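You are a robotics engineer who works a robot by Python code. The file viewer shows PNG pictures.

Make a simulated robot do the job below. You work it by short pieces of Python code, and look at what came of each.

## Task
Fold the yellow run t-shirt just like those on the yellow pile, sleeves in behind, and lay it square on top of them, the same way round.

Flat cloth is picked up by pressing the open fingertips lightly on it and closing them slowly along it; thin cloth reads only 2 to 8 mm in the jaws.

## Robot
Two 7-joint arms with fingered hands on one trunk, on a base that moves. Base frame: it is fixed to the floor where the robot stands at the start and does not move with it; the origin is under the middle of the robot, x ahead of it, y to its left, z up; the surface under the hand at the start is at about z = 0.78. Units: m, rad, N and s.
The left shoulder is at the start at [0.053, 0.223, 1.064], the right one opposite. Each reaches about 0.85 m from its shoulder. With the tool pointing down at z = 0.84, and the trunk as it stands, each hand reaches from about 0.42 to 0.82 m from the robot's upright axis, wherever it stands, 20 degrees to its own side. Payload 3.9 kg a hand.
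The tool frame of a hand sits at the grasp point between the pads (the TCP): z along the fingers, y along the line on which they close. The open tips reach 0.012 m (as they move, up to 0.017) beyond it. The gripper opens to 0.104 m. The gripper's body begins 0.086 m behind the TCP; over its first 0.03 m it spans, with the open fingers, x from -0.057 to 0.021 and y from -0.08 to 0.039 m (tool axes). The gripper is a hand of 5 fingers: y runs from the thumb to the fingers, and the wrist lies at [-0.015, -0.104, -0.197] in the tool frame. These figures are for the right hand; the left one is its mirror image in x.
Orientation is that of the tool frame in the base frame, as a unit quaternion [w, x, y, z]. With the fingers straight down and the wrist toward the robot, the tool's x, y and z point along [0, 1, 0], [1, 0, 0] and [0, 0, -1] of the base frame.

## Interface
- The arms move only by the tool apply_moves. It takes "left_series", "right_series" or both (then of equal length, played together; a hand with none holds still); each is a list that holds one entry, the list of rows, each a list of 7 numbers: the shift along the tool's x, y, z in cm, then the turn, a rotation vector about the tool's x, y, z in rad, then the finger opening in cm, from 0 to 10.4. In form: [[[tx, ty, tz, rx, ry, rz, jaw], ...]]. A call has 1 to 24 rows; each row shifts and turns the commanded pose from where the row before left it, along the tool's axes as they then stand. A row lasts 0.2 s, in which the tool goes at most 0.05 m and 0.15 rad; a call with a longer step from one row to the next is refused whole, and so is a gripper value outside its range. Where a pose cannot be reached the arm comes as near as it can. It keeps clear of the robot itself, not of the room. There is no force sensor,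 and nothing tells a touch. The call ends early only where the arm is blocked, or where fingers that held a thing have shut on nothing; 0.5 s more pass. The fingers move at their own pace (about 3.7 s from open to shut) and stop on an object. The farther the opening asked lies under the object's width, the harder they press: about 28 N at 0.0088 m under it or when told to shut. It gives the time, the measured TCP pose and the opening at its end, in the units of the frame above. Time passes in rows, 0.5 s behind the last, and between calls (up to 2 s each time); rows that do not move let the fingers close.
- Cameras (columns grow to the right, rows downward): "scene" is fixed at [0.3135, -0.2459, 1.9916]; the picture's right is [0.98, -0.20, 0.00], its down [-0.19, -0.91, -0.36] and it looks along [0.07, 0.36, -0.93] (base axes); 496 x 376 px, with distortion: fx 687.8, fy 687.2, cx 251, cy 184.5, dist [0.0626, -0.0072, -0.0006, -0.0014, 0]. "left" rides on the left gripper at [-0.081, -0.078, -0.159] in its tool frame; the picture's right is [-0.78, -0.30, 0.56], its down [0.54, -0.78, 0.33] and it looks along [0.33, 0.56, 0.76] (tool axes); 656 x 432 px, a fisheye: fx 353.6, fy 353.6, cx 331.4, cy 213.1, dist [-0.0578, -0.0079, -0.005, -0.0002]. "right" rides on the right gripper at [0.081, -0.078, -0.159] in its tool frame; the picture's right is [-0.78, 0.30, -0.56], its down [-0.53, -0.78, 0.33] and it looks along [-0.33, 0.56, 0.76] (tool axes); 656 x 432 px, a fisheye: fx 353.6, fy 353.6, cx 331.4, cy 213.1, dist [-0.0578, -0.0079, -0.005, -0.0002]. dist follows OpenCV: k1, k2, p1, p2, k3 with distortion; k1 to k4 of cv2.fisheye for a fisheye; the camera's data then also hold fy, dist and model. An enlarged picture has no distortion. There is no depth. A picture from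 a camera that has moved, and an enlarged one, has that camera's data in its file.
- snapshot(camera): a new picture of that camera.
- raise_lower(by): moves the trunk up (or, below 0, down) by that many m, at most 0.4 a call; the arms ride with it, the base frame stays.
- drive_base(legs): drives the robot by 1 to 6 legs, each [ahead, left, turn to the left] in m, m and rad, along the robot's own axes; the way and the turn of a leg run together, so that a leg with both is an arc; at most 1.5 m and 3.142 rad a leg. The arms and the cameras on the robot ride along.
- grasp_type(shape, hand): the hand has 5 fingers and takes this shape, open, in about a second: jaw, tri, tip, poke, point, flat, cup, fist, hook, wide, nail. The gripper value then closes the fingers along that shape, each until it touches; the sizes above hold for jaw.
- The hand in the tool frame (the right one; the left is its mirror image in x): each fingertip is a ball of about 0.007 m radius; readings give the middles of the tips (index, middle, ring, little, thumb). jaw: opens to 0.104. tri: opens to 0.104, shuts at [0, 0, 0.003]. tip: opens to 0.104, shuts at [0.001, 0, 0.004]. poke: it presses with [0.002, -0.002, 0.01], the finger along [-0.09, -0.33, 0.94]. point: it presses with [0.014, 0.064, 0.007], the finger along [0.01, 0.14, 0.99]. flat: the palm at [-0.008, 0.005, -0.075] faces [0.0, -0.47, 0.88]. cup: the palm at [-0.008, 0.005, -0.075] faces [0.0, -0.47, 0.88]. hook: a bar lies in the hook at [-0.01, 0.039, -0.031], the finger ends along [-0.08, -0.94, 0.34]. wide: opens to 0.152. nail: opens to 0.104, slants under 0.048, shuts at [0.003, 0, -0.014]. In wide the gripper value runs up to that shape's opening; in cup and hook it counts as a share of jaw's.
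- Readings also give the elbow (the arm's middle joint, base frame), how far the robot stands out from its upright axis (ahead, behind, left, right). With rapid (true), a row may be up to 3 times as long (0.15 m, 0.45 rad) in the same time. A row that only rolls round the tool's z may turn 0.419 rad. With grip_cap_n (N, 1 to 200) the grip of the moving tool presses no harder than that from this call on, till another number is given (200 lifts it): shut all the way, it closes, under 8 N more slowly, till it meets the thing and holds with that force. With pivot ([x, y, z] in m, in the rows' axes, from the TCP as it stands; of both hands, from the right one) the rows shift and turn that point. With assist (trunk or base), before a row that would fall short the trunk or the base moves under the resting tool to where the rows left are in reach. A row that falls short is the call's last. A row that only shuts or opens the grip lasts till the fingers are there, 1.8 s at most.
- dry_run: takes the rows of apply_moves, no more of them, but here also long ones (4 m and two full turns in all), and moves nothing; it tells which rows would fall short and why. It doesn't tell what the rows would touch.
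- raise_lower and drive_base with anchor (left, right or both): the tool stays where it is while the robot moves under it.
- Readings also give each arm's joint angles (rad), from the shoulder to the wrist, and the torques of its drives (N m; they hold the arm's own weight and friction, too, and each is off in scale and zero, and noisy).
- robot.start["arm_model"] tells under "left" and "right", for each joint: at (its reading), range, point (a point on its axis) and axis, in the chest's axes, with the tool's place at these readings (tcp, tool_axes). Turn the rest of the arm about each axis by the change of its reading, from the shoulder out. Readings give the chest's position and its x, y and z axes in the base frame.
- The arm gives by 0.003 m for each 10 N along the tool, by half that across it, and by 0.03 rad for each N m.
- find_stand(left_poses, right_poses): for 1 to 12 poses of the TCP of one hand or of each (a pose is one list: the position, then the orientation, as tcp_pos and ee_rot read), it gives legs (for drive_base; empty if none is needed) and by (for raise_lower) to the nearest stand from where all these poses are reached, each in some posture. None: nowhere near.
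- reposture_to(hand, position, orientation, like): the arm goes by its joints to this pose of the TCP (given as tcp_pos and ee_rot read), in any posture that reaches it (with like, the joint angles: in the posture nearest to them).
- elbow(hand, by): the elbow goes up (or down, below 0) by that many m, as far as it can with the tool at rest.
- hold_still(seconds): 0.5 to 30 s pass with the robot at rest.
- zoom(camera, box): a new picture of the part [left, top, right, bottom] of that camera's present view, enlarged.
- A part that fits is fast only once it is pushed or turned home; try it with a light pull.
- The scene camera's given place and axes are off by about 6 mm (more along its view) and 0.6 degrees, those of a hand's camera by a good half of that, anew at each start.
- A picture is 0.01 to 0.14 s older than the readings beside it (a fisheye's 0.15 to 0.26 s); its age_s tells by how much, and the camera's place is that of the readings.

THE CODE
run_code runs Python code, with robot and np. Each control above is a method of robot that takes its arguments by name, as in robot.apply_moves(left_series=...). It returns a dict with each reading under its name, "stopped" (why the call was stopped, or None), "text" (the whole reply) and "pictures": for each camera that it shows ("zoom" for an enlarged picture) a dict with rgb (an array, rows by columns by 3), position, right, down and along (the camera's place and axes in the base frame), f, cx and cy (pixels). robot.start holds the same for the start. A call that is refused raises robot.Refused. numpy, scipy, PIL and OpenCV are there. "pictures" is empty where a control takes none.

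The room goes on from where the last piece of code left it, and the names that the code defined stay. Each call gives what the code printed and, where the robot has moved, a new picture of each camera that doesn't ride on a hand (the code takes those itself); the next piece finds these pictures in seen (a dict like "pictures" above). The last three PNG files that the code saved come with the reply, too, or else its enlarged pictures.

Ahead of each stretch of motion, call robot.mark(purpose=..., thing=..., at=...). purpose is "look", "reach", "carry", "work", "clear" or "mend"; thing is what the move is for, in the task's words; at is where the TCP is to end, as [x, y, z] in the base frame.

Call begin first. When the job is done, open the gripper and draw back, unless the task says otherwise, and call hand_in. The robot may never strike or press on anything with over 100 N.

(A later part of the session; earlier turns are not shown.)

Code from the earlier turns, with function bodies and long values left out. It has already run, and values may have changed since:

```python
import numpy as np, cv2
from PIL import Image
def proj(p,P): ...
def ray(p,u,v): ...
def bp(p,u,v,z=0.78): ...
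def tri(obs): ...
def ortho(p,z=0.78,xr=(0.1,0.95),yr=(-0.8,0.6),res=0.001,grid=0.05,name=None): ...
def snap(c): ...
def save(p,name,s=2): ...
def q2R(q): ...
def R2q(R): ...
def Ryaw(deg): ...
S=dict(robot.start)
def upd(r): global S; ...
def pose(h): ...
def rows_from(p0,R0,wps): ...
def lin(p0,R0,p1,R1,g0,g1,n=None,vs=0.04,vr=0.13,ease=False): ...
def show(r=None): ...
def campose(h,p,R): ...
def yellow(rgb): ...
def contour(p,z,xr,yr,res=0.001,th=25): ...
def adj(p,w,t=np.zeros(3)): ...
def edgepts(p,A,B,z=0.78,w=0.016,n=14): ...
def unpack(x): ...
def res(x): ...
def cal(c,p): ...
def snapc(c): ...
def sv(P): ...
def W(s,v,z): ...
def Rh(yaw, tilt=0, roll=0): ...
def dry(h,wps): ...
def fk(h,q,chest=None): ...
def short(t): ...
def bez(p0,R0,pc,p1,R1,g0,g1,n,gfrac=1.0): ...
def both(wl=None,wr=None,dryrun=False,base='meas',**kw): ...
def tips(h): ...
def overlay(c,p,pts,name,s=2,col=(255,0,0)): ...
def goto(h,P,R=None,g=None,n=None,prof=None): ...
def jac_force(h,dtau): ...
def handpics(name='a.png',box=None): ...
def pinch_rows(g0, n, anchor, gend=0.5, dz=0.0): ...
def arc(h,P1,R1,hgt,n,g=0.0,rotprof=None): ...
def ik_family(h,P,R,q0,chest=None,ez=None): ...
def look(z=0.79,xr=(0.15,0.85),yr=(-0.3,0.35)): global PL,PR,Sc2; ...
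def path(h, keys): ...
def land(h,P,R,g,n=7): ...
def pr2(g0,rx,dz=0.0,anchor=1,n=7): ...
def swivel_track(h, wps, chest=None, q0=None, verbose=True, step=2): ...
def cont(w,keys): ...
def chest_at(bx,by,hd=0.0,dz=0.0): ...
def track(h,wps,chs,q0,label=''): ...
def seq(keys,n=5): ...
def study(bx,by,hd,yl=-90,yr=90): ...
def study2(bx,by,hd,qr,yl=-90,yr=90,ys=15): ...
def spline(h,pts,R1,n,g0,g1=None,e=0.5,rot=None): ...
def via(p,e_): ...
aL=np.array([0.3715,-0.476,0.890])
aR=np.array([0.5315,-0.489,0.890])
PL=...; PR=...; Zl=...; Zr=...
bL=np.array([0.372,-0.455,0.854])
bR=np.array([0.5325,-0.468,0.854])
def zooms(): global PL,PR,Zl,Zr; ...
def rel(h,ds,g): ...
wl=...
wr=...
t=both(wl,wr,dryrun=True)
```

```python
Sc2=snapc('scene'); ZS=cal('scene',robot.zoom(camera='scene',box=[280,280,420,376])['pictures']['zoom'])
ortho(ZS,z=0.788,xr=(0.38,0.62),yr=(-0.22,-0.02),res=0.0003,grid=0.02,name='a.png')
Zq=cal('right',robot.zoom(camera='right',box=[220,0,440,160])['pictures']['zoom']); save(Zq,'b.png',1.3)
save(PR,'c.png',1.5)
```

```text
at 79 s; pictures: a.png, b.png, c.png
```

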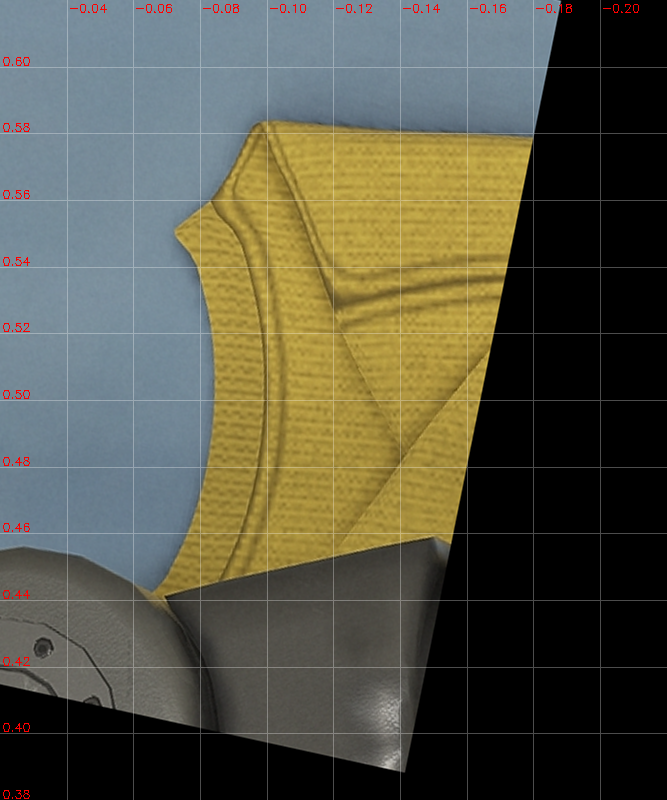

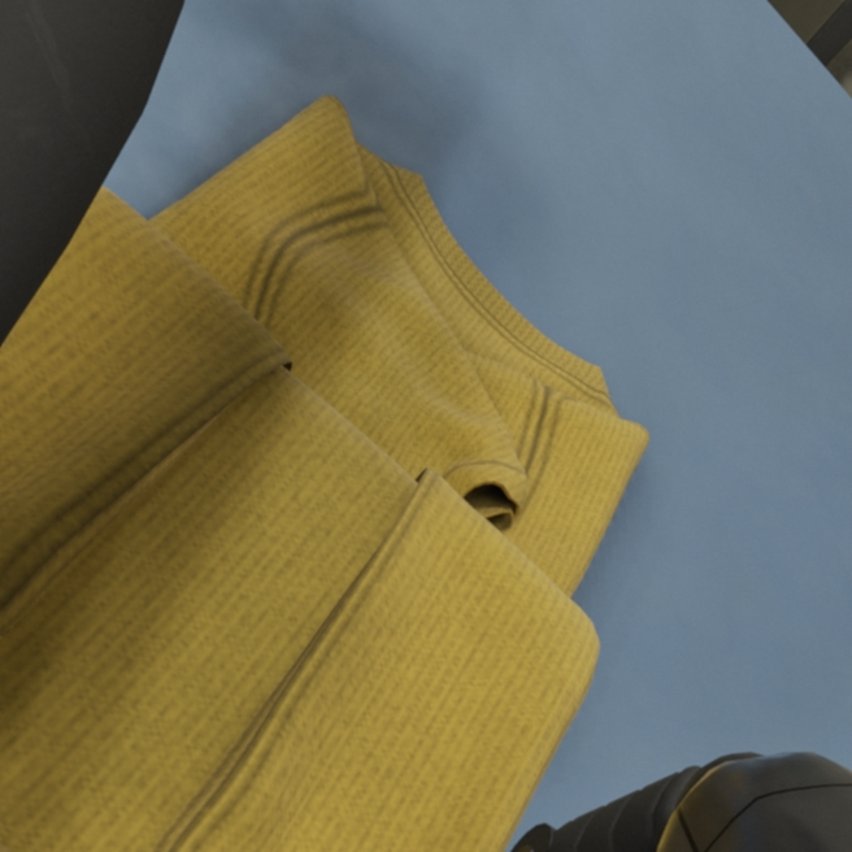

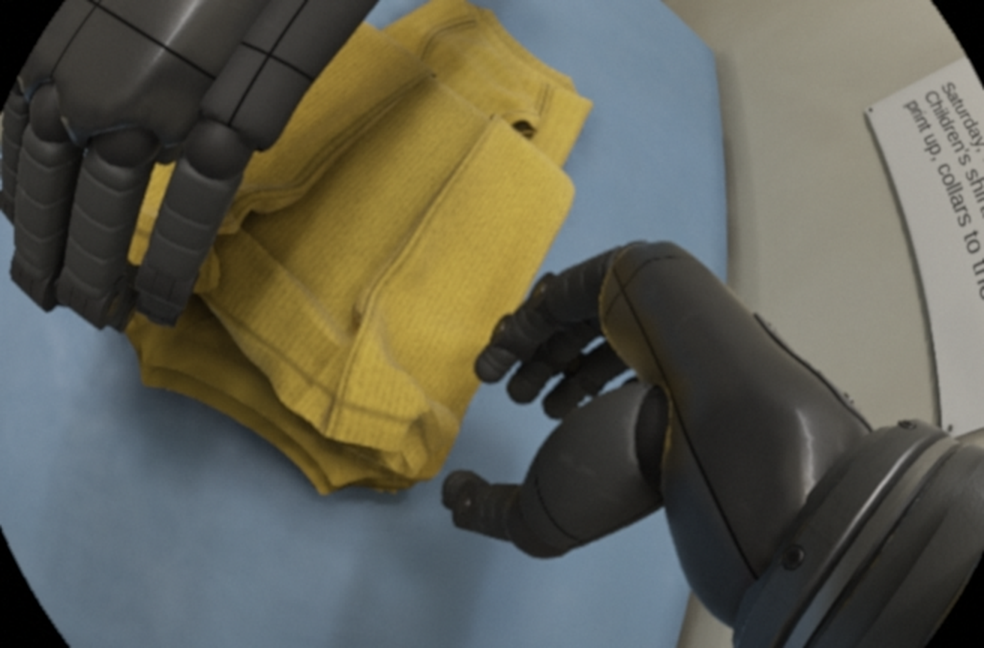

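```python
tL=np.array([0.402,-0.111,0.828]); tR=np.array([0.561,-0.119,0.828])
pl,_=pose('left'); pr,_=pose('right')
def via2(p,e_): return [np.r_[p[:2]+(e_[:2]-p[:2])*f,z] for f,z in ((0.35,0.915),(0.68,0.905),(0.92,0.865))]+[e_]
wl=spline('left',via2(pl,tL),Rh(-87,1.5),13,3.6,3.0); wr=spline('right',via2(pr,tR),Rh(80,0),13,3.6,3.0)
wl=[(a,b,3.0) for a,b,c in wl]; wr=[(a,b,3.0) for a,b,c in wr]
t=both(wl,wr,dryrun=True); print(t)
swivel_track('left',wl,step=5); swivel_track('right',wr,step=5)
if t.startswith('every'):
    robot.mark(purpose='reach',thing='shoulders of the yellow run t-shirt',at=[float(a) for a in tL])
    r=both(wl,wr); show(r); G={'left':3.0,'right':3.0}
    PL=snapc('left'); PR=snapc('right')
    for h,p in (('left',PL),('right',PR)):
        T=tips(h); D=T[[0,1,2,4]].copy(); D[:,2]=0.787; print(h,np.round(T,4).tolist())
        Image.fromarray(overlay(h,p,D,None)).save(f'{h}.png')
```

```text
every row is in reach
left fingertips at the last pose, as now bent (base frame): [[0.398, -0.136, 0.824], [0.415, -0.136, 0.824], [0.432, -0.136, 0.828], [0.447, -0.136, 0.84], [0.401, -0.085, 0.824]]
right fingertips at the last pose, as now bent (base frame): [[0.56, -0.094, 0.823], [0.577, -0.097, 0.823], [0.593, -0.1, 0.827], [0.609, -0.101, 0.839], [0.557, -0.145, 0.824]]
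left 4 [ 1.57  0.43 -1.27  1.93  1.59 -1.15 -0.1 ] elb [0.346 0.056 1.026] wr [ 0.397 -0.232  1.107] margin 0.58 j 4
left 9 [ 1.41  0.95 -1.16  2.04  1.81 -1.19 -0.53] elb [0.239 0.192 1.012] wr [ 0.408 -0.051  1.074] margin 0.47 j 4
left 12 [ 1.29  1.08 -1.18  2.    1.82 -1.13 -0.74] elb [0.2   0.216 1.002] wr [ 4.110e-01 -1.000e-03  1.022e+00] margin 0.52 j 4
right 4 [ 1.55  0.49 -1.12  1.39  1.7  -1.41 -0.63] elb [ 0.343 -0.647  1.023] wr [ 0.551 -0.447  1.117] margin 0.59 j 6
right 9 [ 1.56  0.05 -1.22  1.07  1.55 -1.22 -0.48] elb [ 0.372 -0.506  1.02 ] wr [ 0.557 -0.273  1.079] margin 0.45 j 2
right 12 [ 1.5  -0.1  -1.27  0.88  1.5  -1.1  -0.52] elb [ 0.364 -0.457  1.   ] wr [ 0.558 -0.225  1.025] margin 0.3 j 2
t 81.6 stopped None
left [ 0.402  -0.1091  0.8276] [0.012 1.    0.026 0.002] w 0.0302 q [1.292, 1.079, -1.187, 2.007, 1.813, -1.127, -0.723] tau [10.8, 2.6, 6.71, 1.61, 0.37, 0.58, 0.05] elb [0.2, 0.218, 1.002]
right [ 0.5614 -0.1169  0.8282] [-0.002  0.086  0.996 -0.003] w 0.0288 q [1.559, -0.086, -1.388, 0.888, 1.623, -1.047, -0.511] tau [18.73, -2.04, 7.39, 1.55, 0.24, 0.79, 0.03] elb [0.367, -0.46, 1.018]
base [-0.009, -0.2837, 0.011] chest [0.0077, -0.2845, 1.0711] trunk [-0.188, 0.203]
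left [[0.3972, -0.131, 0.8237], [0.4137, -0.1305, 0.825], [0.4312, -0.1304, 0.829], [0.4462, -0.1316, 0.8399], [0.4007, -0.0855, 0.8248]]
right [[0.5594, -0.0937, 0.8248], [0.5759, -0.0973, 0.8242], [0.5919, -0.1, 0.8277], [0.6079, -0.1004, 0.8405], [0.5574, -0.1402, 0.8248]]
at 82 s; pictures: scene, left.png, right.png
```

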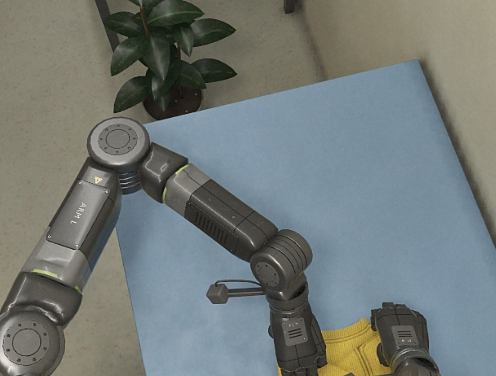

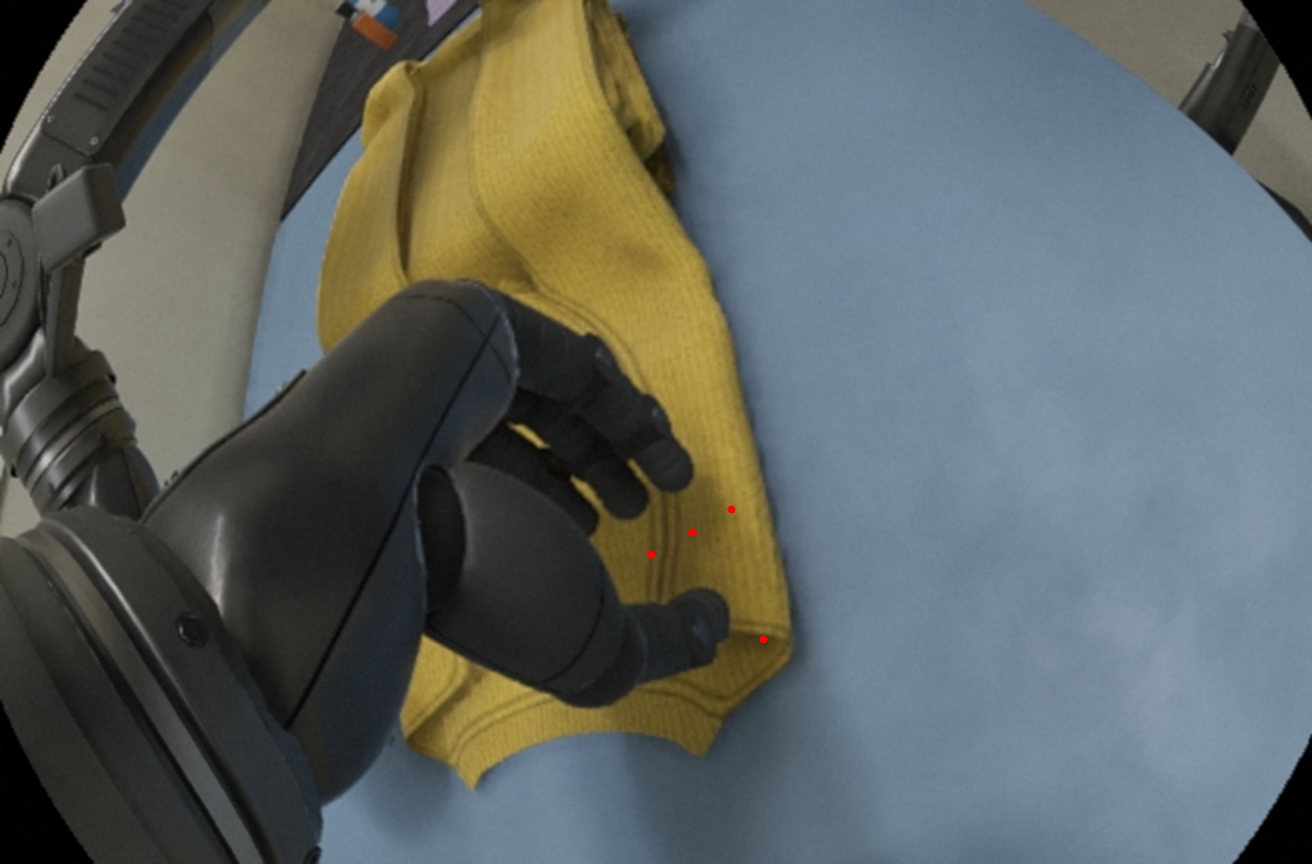

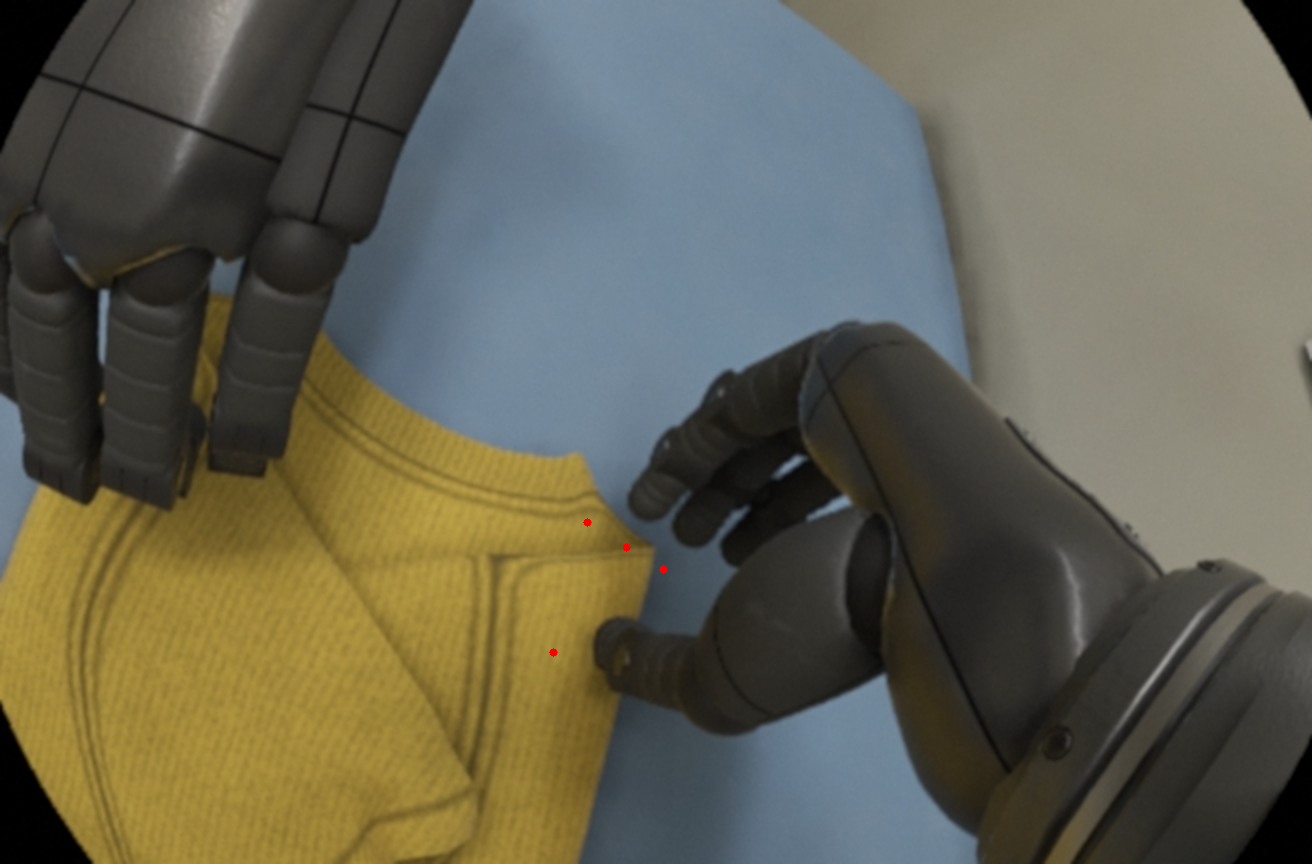

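```python
ortho(PL,z=0.845,xr=(0.32,0.62),yr=(-0.56,-0.2),res=0.0005,grid=0.02,name='a.png')
o1=ortho(PL,z=0.787,xr=(0.35,0.62),yr=(-0.26,-0.03),res=0.0005,grid=0.02); o2=ortho(PR,z=0.787,xr=(0.35,0.62),yr=(-0.26,-0.03),res=0.0005,grid=0.02)
Image.fromarray(np.hstack([o1,o2])).save('b.png')
for tl in (20,30,40):
    kl=[((0.40,-0.13,0.90),Rh(-90,0),0),((0.39,-0.2,0.975),Rh(-90,-tl*0.25),0),((0.385,-0.29,1.0),Rh(-90,-tl*0.5),0),((0.38,-0.39,0.96),Rh(-90,-tl*0.8),0),((0.375,-0.455,0.875),Rh(-91,-tl),0),((0.375,-0.53,0.87),Rh(-91,0),3)]
    kr=[((0.56,-0.14,0.90),Rh(83,0),0),((0.55,-0.21,0.975),Rh(86,tl*0.25),0),((0.545,-0.30,1.0),Rh(88,tl*0.5),0),((0.54,-0.40,0.96),Rh(89,tl*0.8),0),((0.535,-0.465,0.875),Rh(89,tl),0),((0.535,-0.54,0.87),Rh(89,0),3)]
    print(tl,short(both(kl,kr,dryrun=True)))
    if tl==30: swivel_track('left',kl,step=1); swivel_track('right',kr,step=1)
```

```text
20 every row is in reach
30 every row is in reach
left 0 [ 1.46  0.99 -1.14  2.    1.89 -1.29 -0.61] elb [0.232 0.204 1.023] wr [ 0.415 -0.025  1.097] margin 0.51 j 4
left 1 [ 1.72  0.71 -1.18  1.96  1.88 -1.44 -0.29] elb [0.302 0.141 1.074] wr [ 0.405 -0.122  1.184] margin 0.56 j 4
left 2 [ 1.87  0.37 -1.27  1.79  1.84 -1.51 -0.1 ] elb [0.35  0.042 1.119] wr [ 0.4   -0.24   1.218] margin 0.5 j 6
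left 3 [ 1.9   0.   -1.4   1.52  1.75 -1.52 -0.03] elb [ 0.366 -0.078  1.126] wr [ 0.395 -0.375  1.183] margin 0.4 j 2
left 4 [ 1.8  -0.26 -1.56  1.27  1.65 -1.47 -0.07] elb [ 0.355 -0.162  1.091] wr [ 0.39  -0.463  1.098] margin 0.14 j 2
left 5 [ 1.62 -0.14 -1.46  1.42  1.48 -1.04 -0.05] elb [ 0.364 -0.126  1.036] wr [ 0.392 -0.426  1.067] margin 0.26 j 2
right 0 [ 1.66 -0.02 -1.32  0.95  1.69 -1.17 -0.53] elb [ 0.373 -0.478  1.052] wr [ 0.562 -0.246  1.097] margin 0.38 j 2
right 1 [ 1.68  0.23 -1.19  1.19  1.8  -1.23 -0.56] elb [ 0.371 -0.561  1.063] wr [ 0.556 -0.34   1.157] margin 0.63 j 2
right 2 [ 1.61  0.47 -1.06  1.33  1.94 -1.28 -0.69] elb [ 0.347 -0.638  1.044] wr [ 0.555 -0.452  1.163] margin 0.72 j 6
right 3 [ 1.4   0.71 -0.92  1.38  2.11 -1.31 -0.96] elb [ 0.298 -0.707  0.996] wr [ 0.552 -0.576  1.098] margin 0.7 j 6
right 4 [ 1.16  0.8  -0.84  1.3   2.22 -1.33 -1.27] elb [ 0.257 -0.732  0.951] wr [ 0.547 -0.654  0.994] margin 0.64 j 5
right 5 [ 1.39  0.85 -1.01  1.34  1.87 -1.52 -1.1 ] elb [ 0.268 -0.741  1.002] wr [ 0.548 -0.645  1.067] margin 0.48 j 6
40 every row is in reach
at 82 s; pictures: scene, a.png, b.png
```

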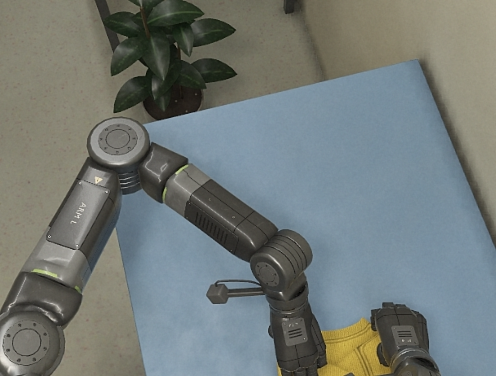

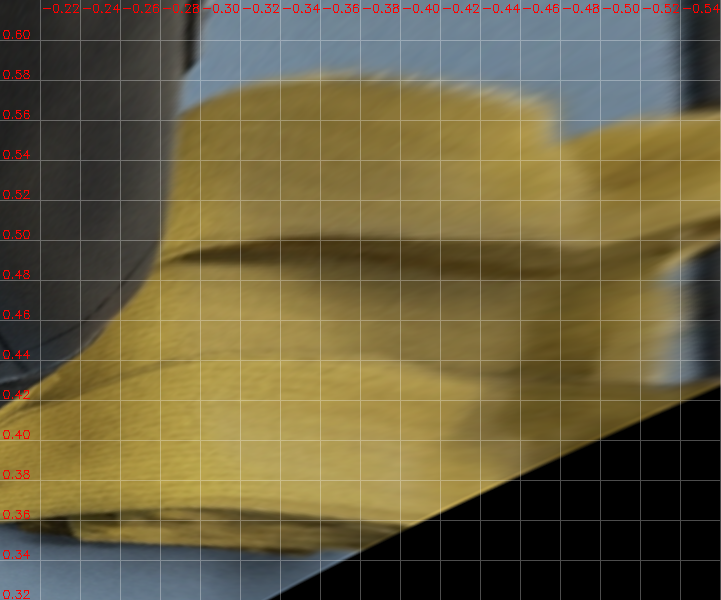

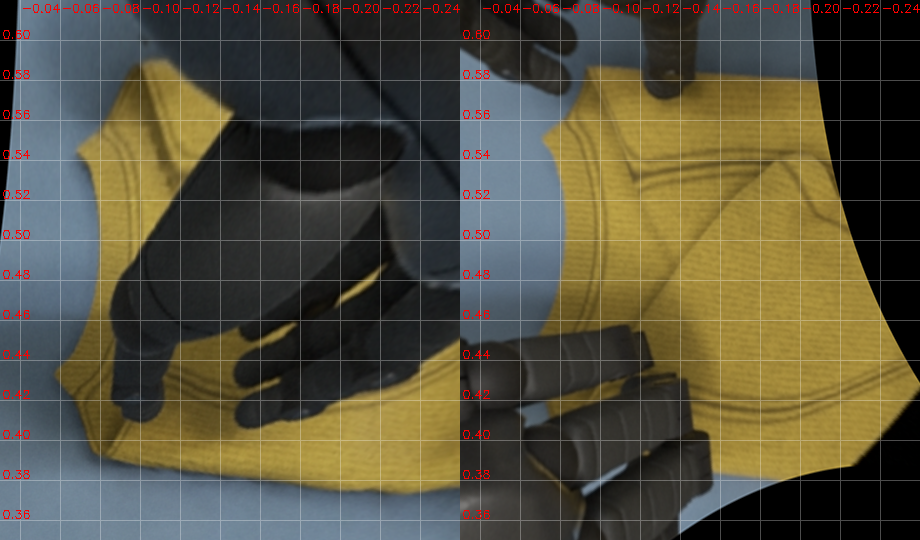

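```python
tL=np.array([0.406,-0.107,0.7922]); tR=np.array([0.561,-0.1175,0.7922])
prof=[0.3,0.6,0.8,0.92,1.0]
tau0={h:np.array(S[h+'_joint torques']) for h in G}
robot.mark(purpose='reach',thing='shoulders of the yellow run t-shirt',at=[float(x) for x in tL])
r=both(goto('left',tL,Rh(-90,3.5),prof=prof),goto('right',tR,Rh(81,-1.5),prof=prof)); show(r)
for h in G: print(h,np.round(tips(h),4).tolist(),jac_force(h,np.array(S[h+'_joint torques'])-tau0[h])[1])
handpics()
```

```text
t 82.9 stopped None
left [ 0.406  -0.1078  0.7942] [ 0.031  1.     0.001 -0.003] w 0.0306 q [1.211, 1.059, -1.196, 1.93, 1.847, -1.094, -0.878] tau [9.14, 2.99, 5.54, 1.27, 0.11, 0.52, -0.12] elb [0.2, 0.214, 0.987]
right [ 0.5614 -0.1174  0.7946] [ 0.001  0.083  0.997 -0.009] w 0.0292 q [1.534, -0.099, -1.466, 0.846, 1.665, -0.984, -0.56] tau [15.71, -3.08, 5.39, 0.85, 0.12, 0.28, -0.11] elb [0.365, -0.455, 1.009]
base [-0.009, -0.2837, 0.011] chest [0.007, -0.2848, 1.0712] trunk [-0.188, 0.203]
left [[0.4001, -0.1295, 0.7912], [0.4166, -0.1298, 0.7923], [0.4342, -0.1305, 0.7962], [0.4491, -0.1321, 0.8071], [0.4058, -0.0843, 0.7905]] [ 0.14352595 -0.35087794  3.84959403]
right [[0.5593, -0.0943, 0.7909], [0.5758, -0.0978, 0.7905], [0.5917, -0.1003, 0.794], [0.6077, -0.1005, 0.8069], [0.5576, -0.1408, 0.7915]] [-0.50143743 -2.32740046  6.603775  ]
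at 83 s; pictures: scene, a.png
```

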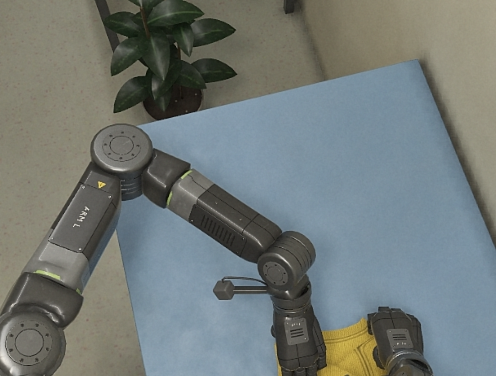

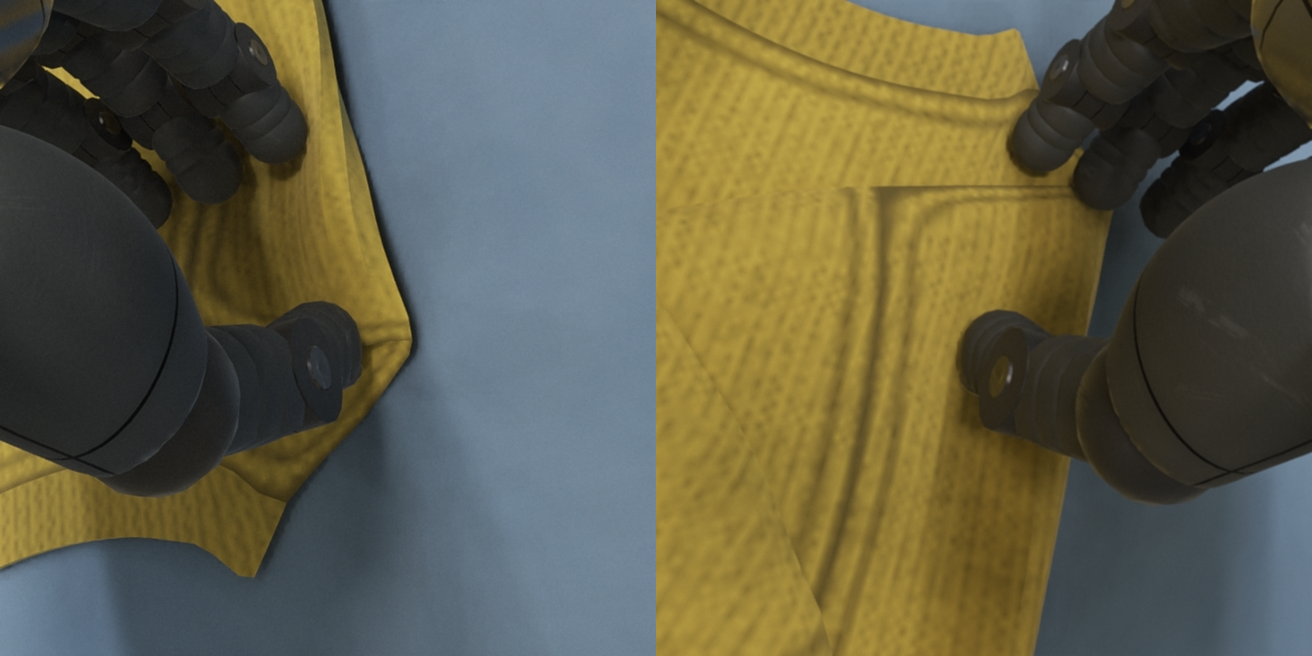

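```python
robot.mark(purpose='work',thing='pinch the shoulders of the yellow run t-shirt',at=[float(a) for a in pose('left')[0]+[0,-0.0125,0]])
r=upd(robot.apply_moves(left_series=[pinch_rows(3.0,7,1,dz=0.08)],right_series=[pinch_rows(3.0,7,-1.35,dz=0.04)])); show(r)
G={'left':0.,'right':0.}
for h in G: print(h,S[h+'_fingertips'],jac_force(h,np.array(S[h+'_joint torques'])-tau0[h])[1])
handpics('a.png')
PL=snapc('left'); PR=snapc('right'); Image.fromarray(np.hstack([PL['rgb'],PR['rgb']])).save('b.png')
```

```text
t 85.7 stopped None
left [ 0.4071 -0.1203  0.7939] [ 0.032  0.999  0.001 -0.003] w 0.0047 q [1.216, 1.03, -1.201, 1.936, 1.822, -1.086, -0.843] tau [9.12, 3.64, 5.18, 1.78, 0.21, -0.02, -0.01] elb [0.207, 0.209, 0.983]
right [ 0.5591 -0.1338  0.7937] [ 0.001  0.082  0.997 -0.008] w 0.0032 q [1.527, -0.037, -1.464, 0.932, 1.653, -0.981, -0.536] tau [16.64, -1.84, 5.18, 0.55, 0.16, -0.06, -0.04] elb [0.368, -0.476, 1.006]
base [-0.0089, -0.2838, 0.011] chest [0.0073, -0.2852, 1.071] trunk [-0.188, 0.203]
left [[-0.0149, 0.0105, 0.0041], [0.01, 0.0086, 0.0032], [0.0271, 0.0066, 0.0002], [0.0432, 0.0086, -0.0115], [-0.0038, -0.0003, -0.0016]] [ 2.56210151 -2.11209398  2.51409747]
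right [[0.0112, 0.0092, 0.0041], [-0.0096, 0.0083, 0.0032], [-0.0267, 0.0041, 0.0006], [-0.0436, 0.0058, -0.0123], [0.0009, -0.0007, -0.001]] [0.16044932 0.59822705 4.71792194]
at 87 s; pictures: scene, a.png, b.png
```

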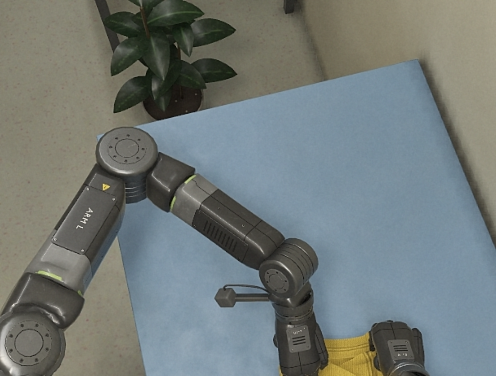

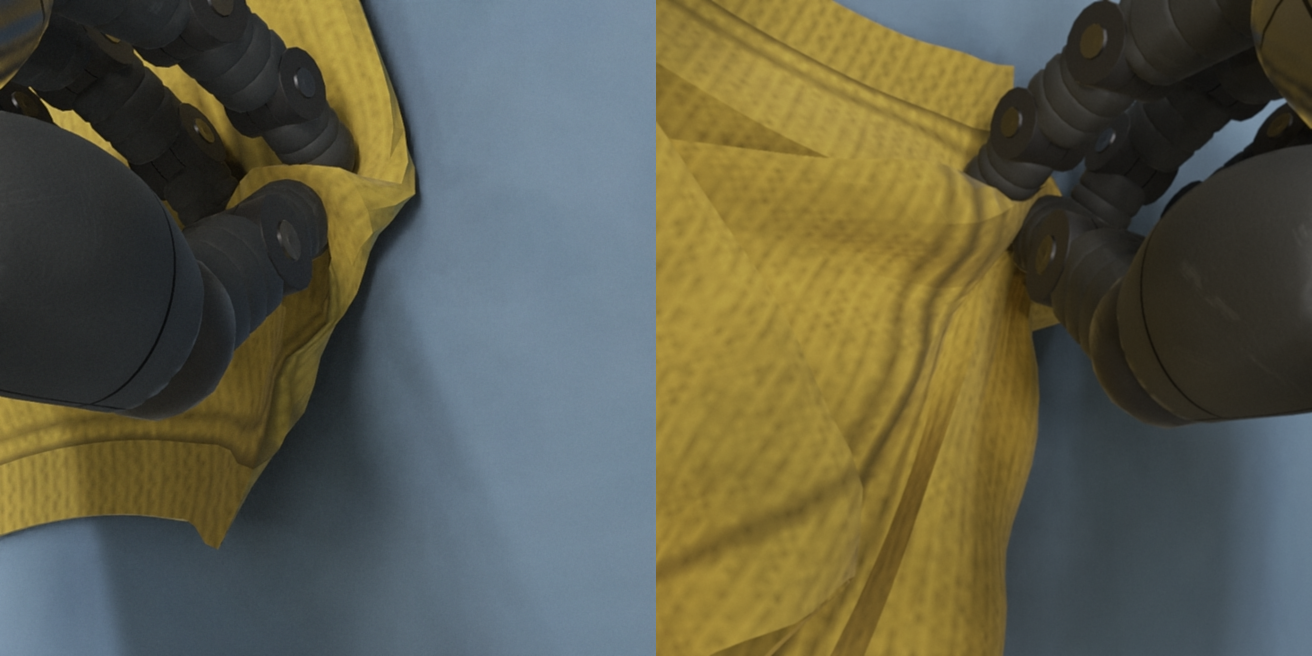

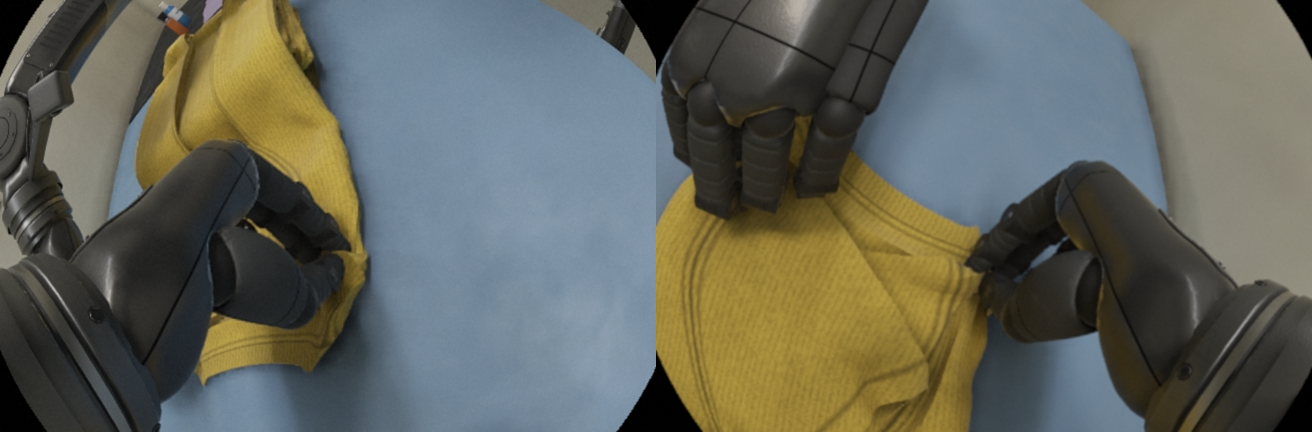

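```python
pl,_=pose('left'); pr,_=pose('right')
fL=np.array([0.376,-0.472,0.880]); fR=np.array([0.5285,-0.468,0.880])
mid=[(-0.1335,0.887,0.12),(-0.19,0.964,0.35),(-0.277,0.996,0.6),(-0.3555,0.985,0.78),(-0.426,0.94,0.93)]
def pts(p,f):
    y0=(pl[1]+pr[1])/2; y1=(fL[1]+fR[1])/2
    return [np.array([p[0]+(f[0]-p[0])*k,y+(p[1]-y0)*(1-k)+(f[1]-y1)*k,z]) for y,z,k in mid]+[f]
WL=spline('left',pts(pl,fL),Rh(-91,-35),24,0.,e=0.4); WR=spline('right',pts(pr,fR),Rh(89,35),24,0.,e=0.4)
print(np.round([np.linalg.norm(a[0]-b[0]) for a,b in zip(WL,WR)],4)); print(np.round([a[0] for a in WL],3))
t=both(WL,WR,dryrun=True); print(short(t))
k=16
if t.startswith('every'):
    robot.mark(purpose='work',thing='fold the collar half of the yellow run t-shirt over onto the pile',at=[float(a) for a in fL])
    r=both(WL[:k],WR[:k]); show(r)
    PL=snapc('left'); PR=snapc('right'); save(PL,'a.png',1.6); save(PR,'b.png',1.6)
```

```text
[0.1526 0.1526 0.1526 0.1526 0.1526 0.1526 0.1525 0.1525 0.1525 0.1524
 0.1524 0.1524 0.1523 0.1523 0.1523 0.1523 0.1524 0.1524 0.1524 0.1524
 0.1525 0.1525 0.1525 0.1526]
[[ 0.407 -0.12   0.808]
 [ 0.406 -0.12   0.825]
 [ 0.405 -0.12   0.843]
 [ 0.405 -0.122  0.863]
 [ 0.404 -0.127  0.883]
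 [ 0.402 -0.135  0.904]
 [ 0.401 -0.147  0.924]
 [ 0.399 -0.163  0.944]
 [ 0.397 -0.182  0.961]
 [ 0.395 -0.204  0.975]
 [ 0.392 -0.228  0.986]
 [ 0.39  -0.253  0.993]
 [ 0.388 -0.279  0.996]
 [ 0.386 -0.306  0.996]
 [ 0.384 -0.331  0.992]
 [ 0.383 -0.355  0.985]
 [ 0.381 -0.378  0.975]
 [ 0.38  -0.399  0.963]
 [ 0.379 -0.417  0.95 ]
 [ 0.378 -0.432  0.935]
 [ 0.377 -0.445  0.92 ]
 [ 0.377 -0.455  0.906]
 [ 0.376 -0.464  0.892]
 [ 0.376 -0.472  0.88 ]]
every row is in reach
t 91.2 stopped None
left [ 0.3811 -0.3578  0.9827] [-0.203  0.979 -0.008  0.002] w 0.0025 q [1.892, 0.099, -1.321, 1.604, 1.766, -1.588, -0.044] tau [14.15, 0.44, 6.9, -0.96, -0.01, 0.34, -0.05] elb [0.366, -0.048, 1.127]
right [ 0.5366 -0.3591  0.9829] [-0.001  0.032  0.978  0.206] w 0.0 q [1.492, 0.675, -1.016, 1.457, 2.089, -1.192, -0.808] tau [16.82, -0.08, 9.03, 0.73, 0.87, 0.7, -0.01] elb [0.31, -0.699, 1.016]
base [-0.009, -0.2837, 0.011] chest [0.0084, -0.288, 1.0705] trunk [-0.188, 0.203]
at 92 s; pictures: scene, a.png, b.png
```

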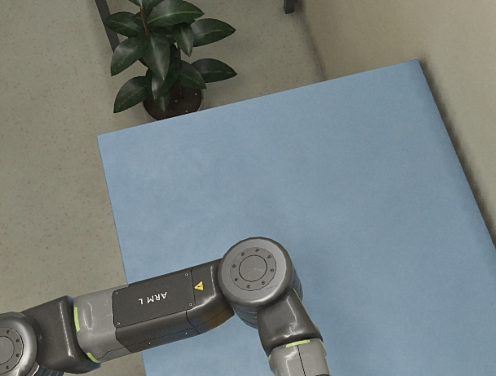

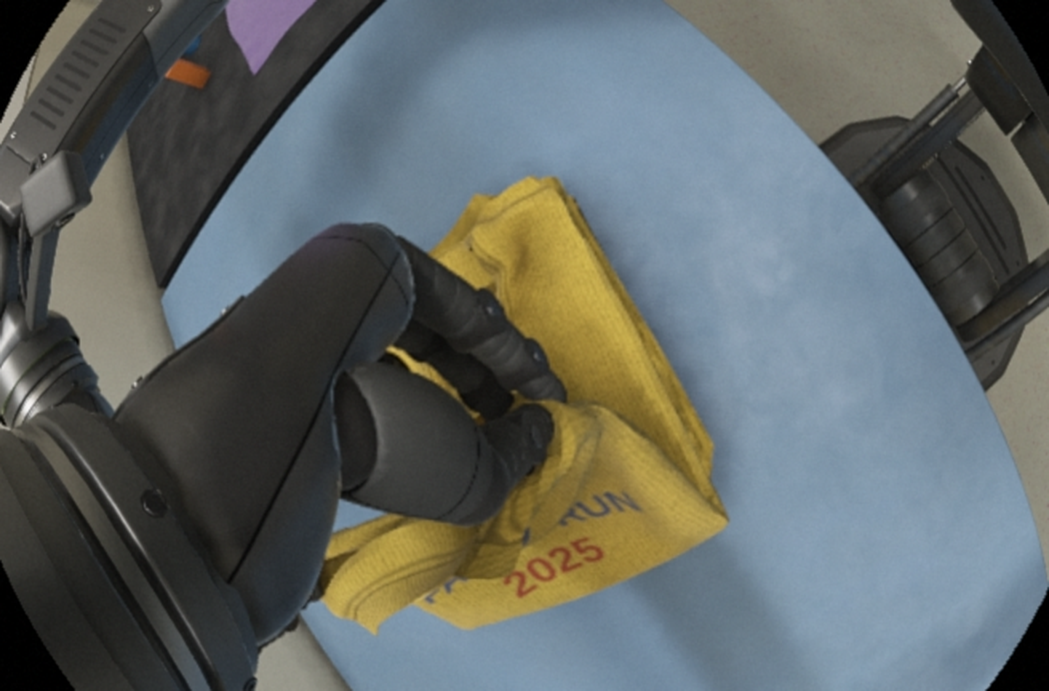

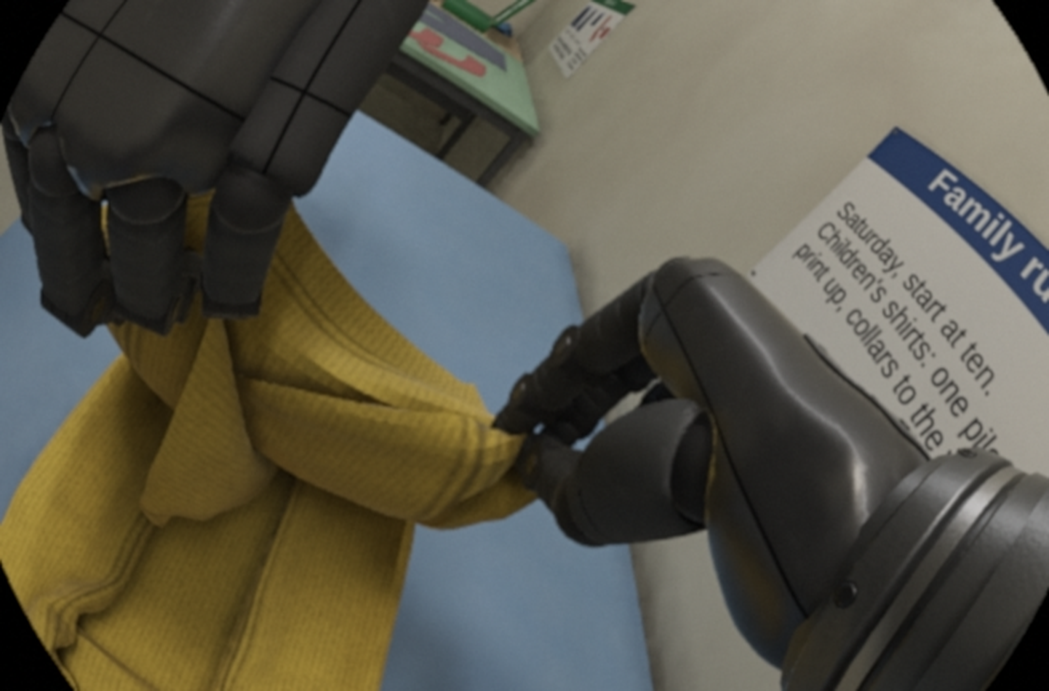

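```python
Zr=cal('right',robot.zoom(camera='right',box=[20,150,300,432])['pictures']['zoom']); save(Zr,'a.png',1.5)
o1=ortho(PL,z=0.845,xr=(0.32,0.62),yr=(-0.56,-0.2),res=0.0005,grid=0.02); o2=ortho(PR,z=0.845,xr=(0.32,0.62),yr=(-0.56,-0.2),res=0.0005,grid=0.02)
Image.fromarray(np.hstack([o1,o2])).save('b.png')
```

```text
at 94 s; pictures: a.png, b.png
```

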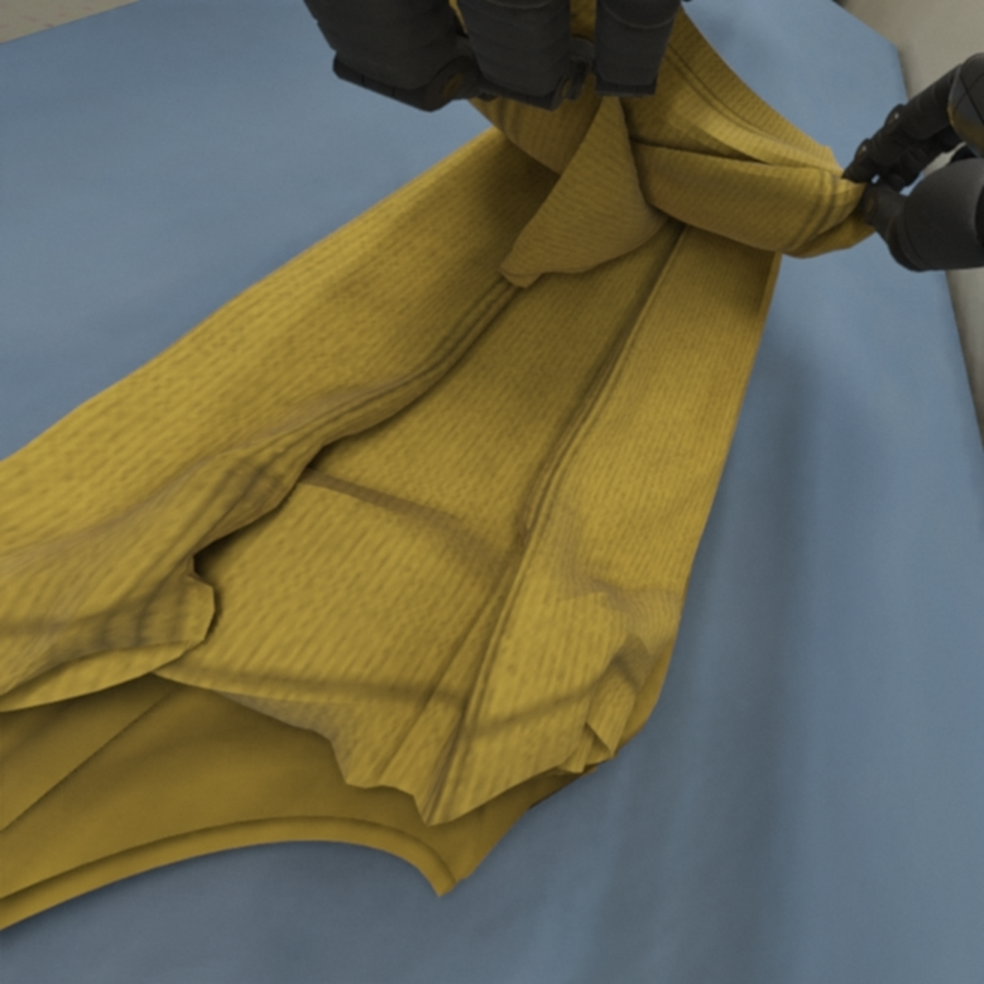

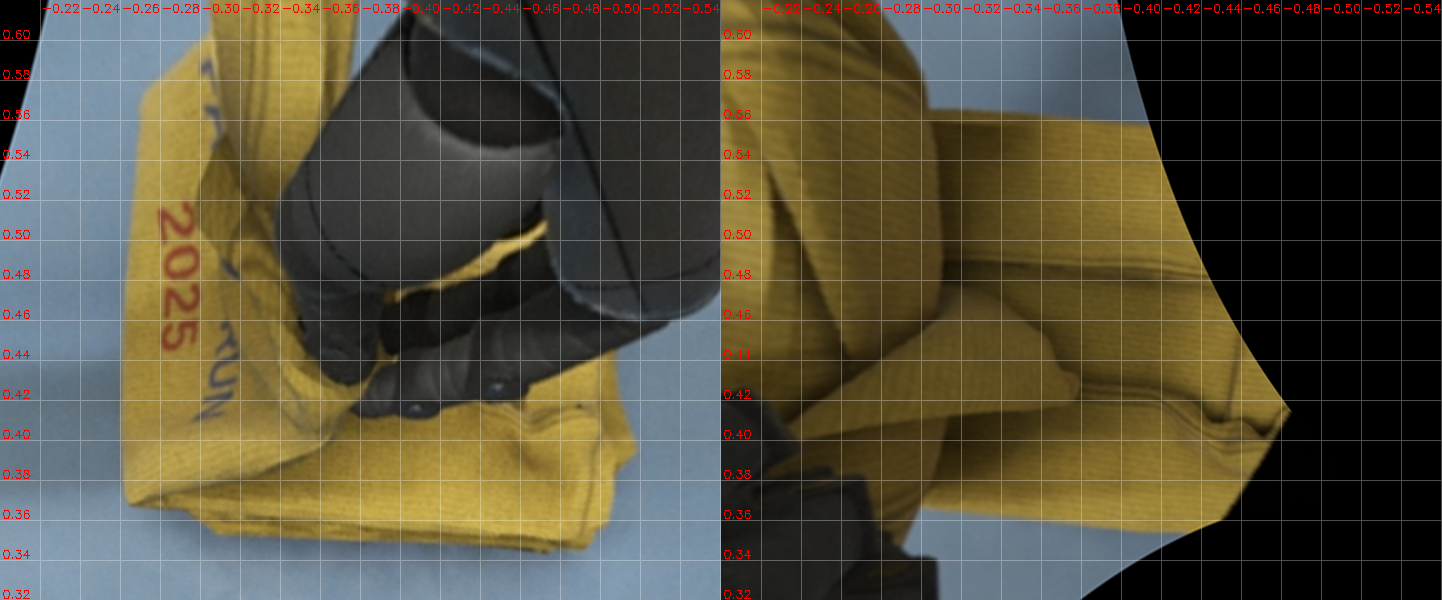

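```python
r=both(WL[k:],WR[k:]); show(r)
def views2(z=0.865):
    global PL,PR
    PL=snapc('left'); PR=snapc('right'); save(PL,'a.png',1.6); save(PR,'b.png',1.6)
    o1=ortho(PL,z=z,xr=(0.32,0.62),yr=(-0.58,-0.22),res=0.0005,grid=0.02); o2=ortho(PR,z=z,xr=(0.32,0.62),yr=(-0.58,-0.22),res=0.0005,grid=0.02)
    Image.fromarray(np.hstack([o1,o2])).save('c.png')
views2(0.85); print(PL['position'],PR['position'])
```

```text
t 99.0 stopped None
left [ 0.3763 -0.4715  0.88  ] [-0.299  0.954 -0.008  0.002] w 0.0025 q [1.826, -0.363, -1.571, 1.126, 1.681, -1.539, -0.105] tau [13.11, 1.63, 6.4, -0.15, -0.04, 0.12, 0.02] elb [0.3419, -0.196, 1.099]
right [ 0.5291 -0.4669  0.8795] [0.003 0.006 0.954 0.3  ] w 0.0 q [1.141, 0.838, -0.866, 1.318, 2.339, -1.299, -1.332] tau [15.81, 3.56, 7.97, 2.01, 1.11, 0.31, -0.01] elb [0.248, -0.741, 0.951]
base [-0.009, -0.2837, 0.011] chest [0.0076, -0.2894, 1.0716] trunk [-0.188, 0.203]
[ 0.29362239 -0.49486554  1.05376539] [ 0.44553529 -0.62100633  0.96869985]
at 100 s; pictures: scene, a.png, b.png, c.png
```

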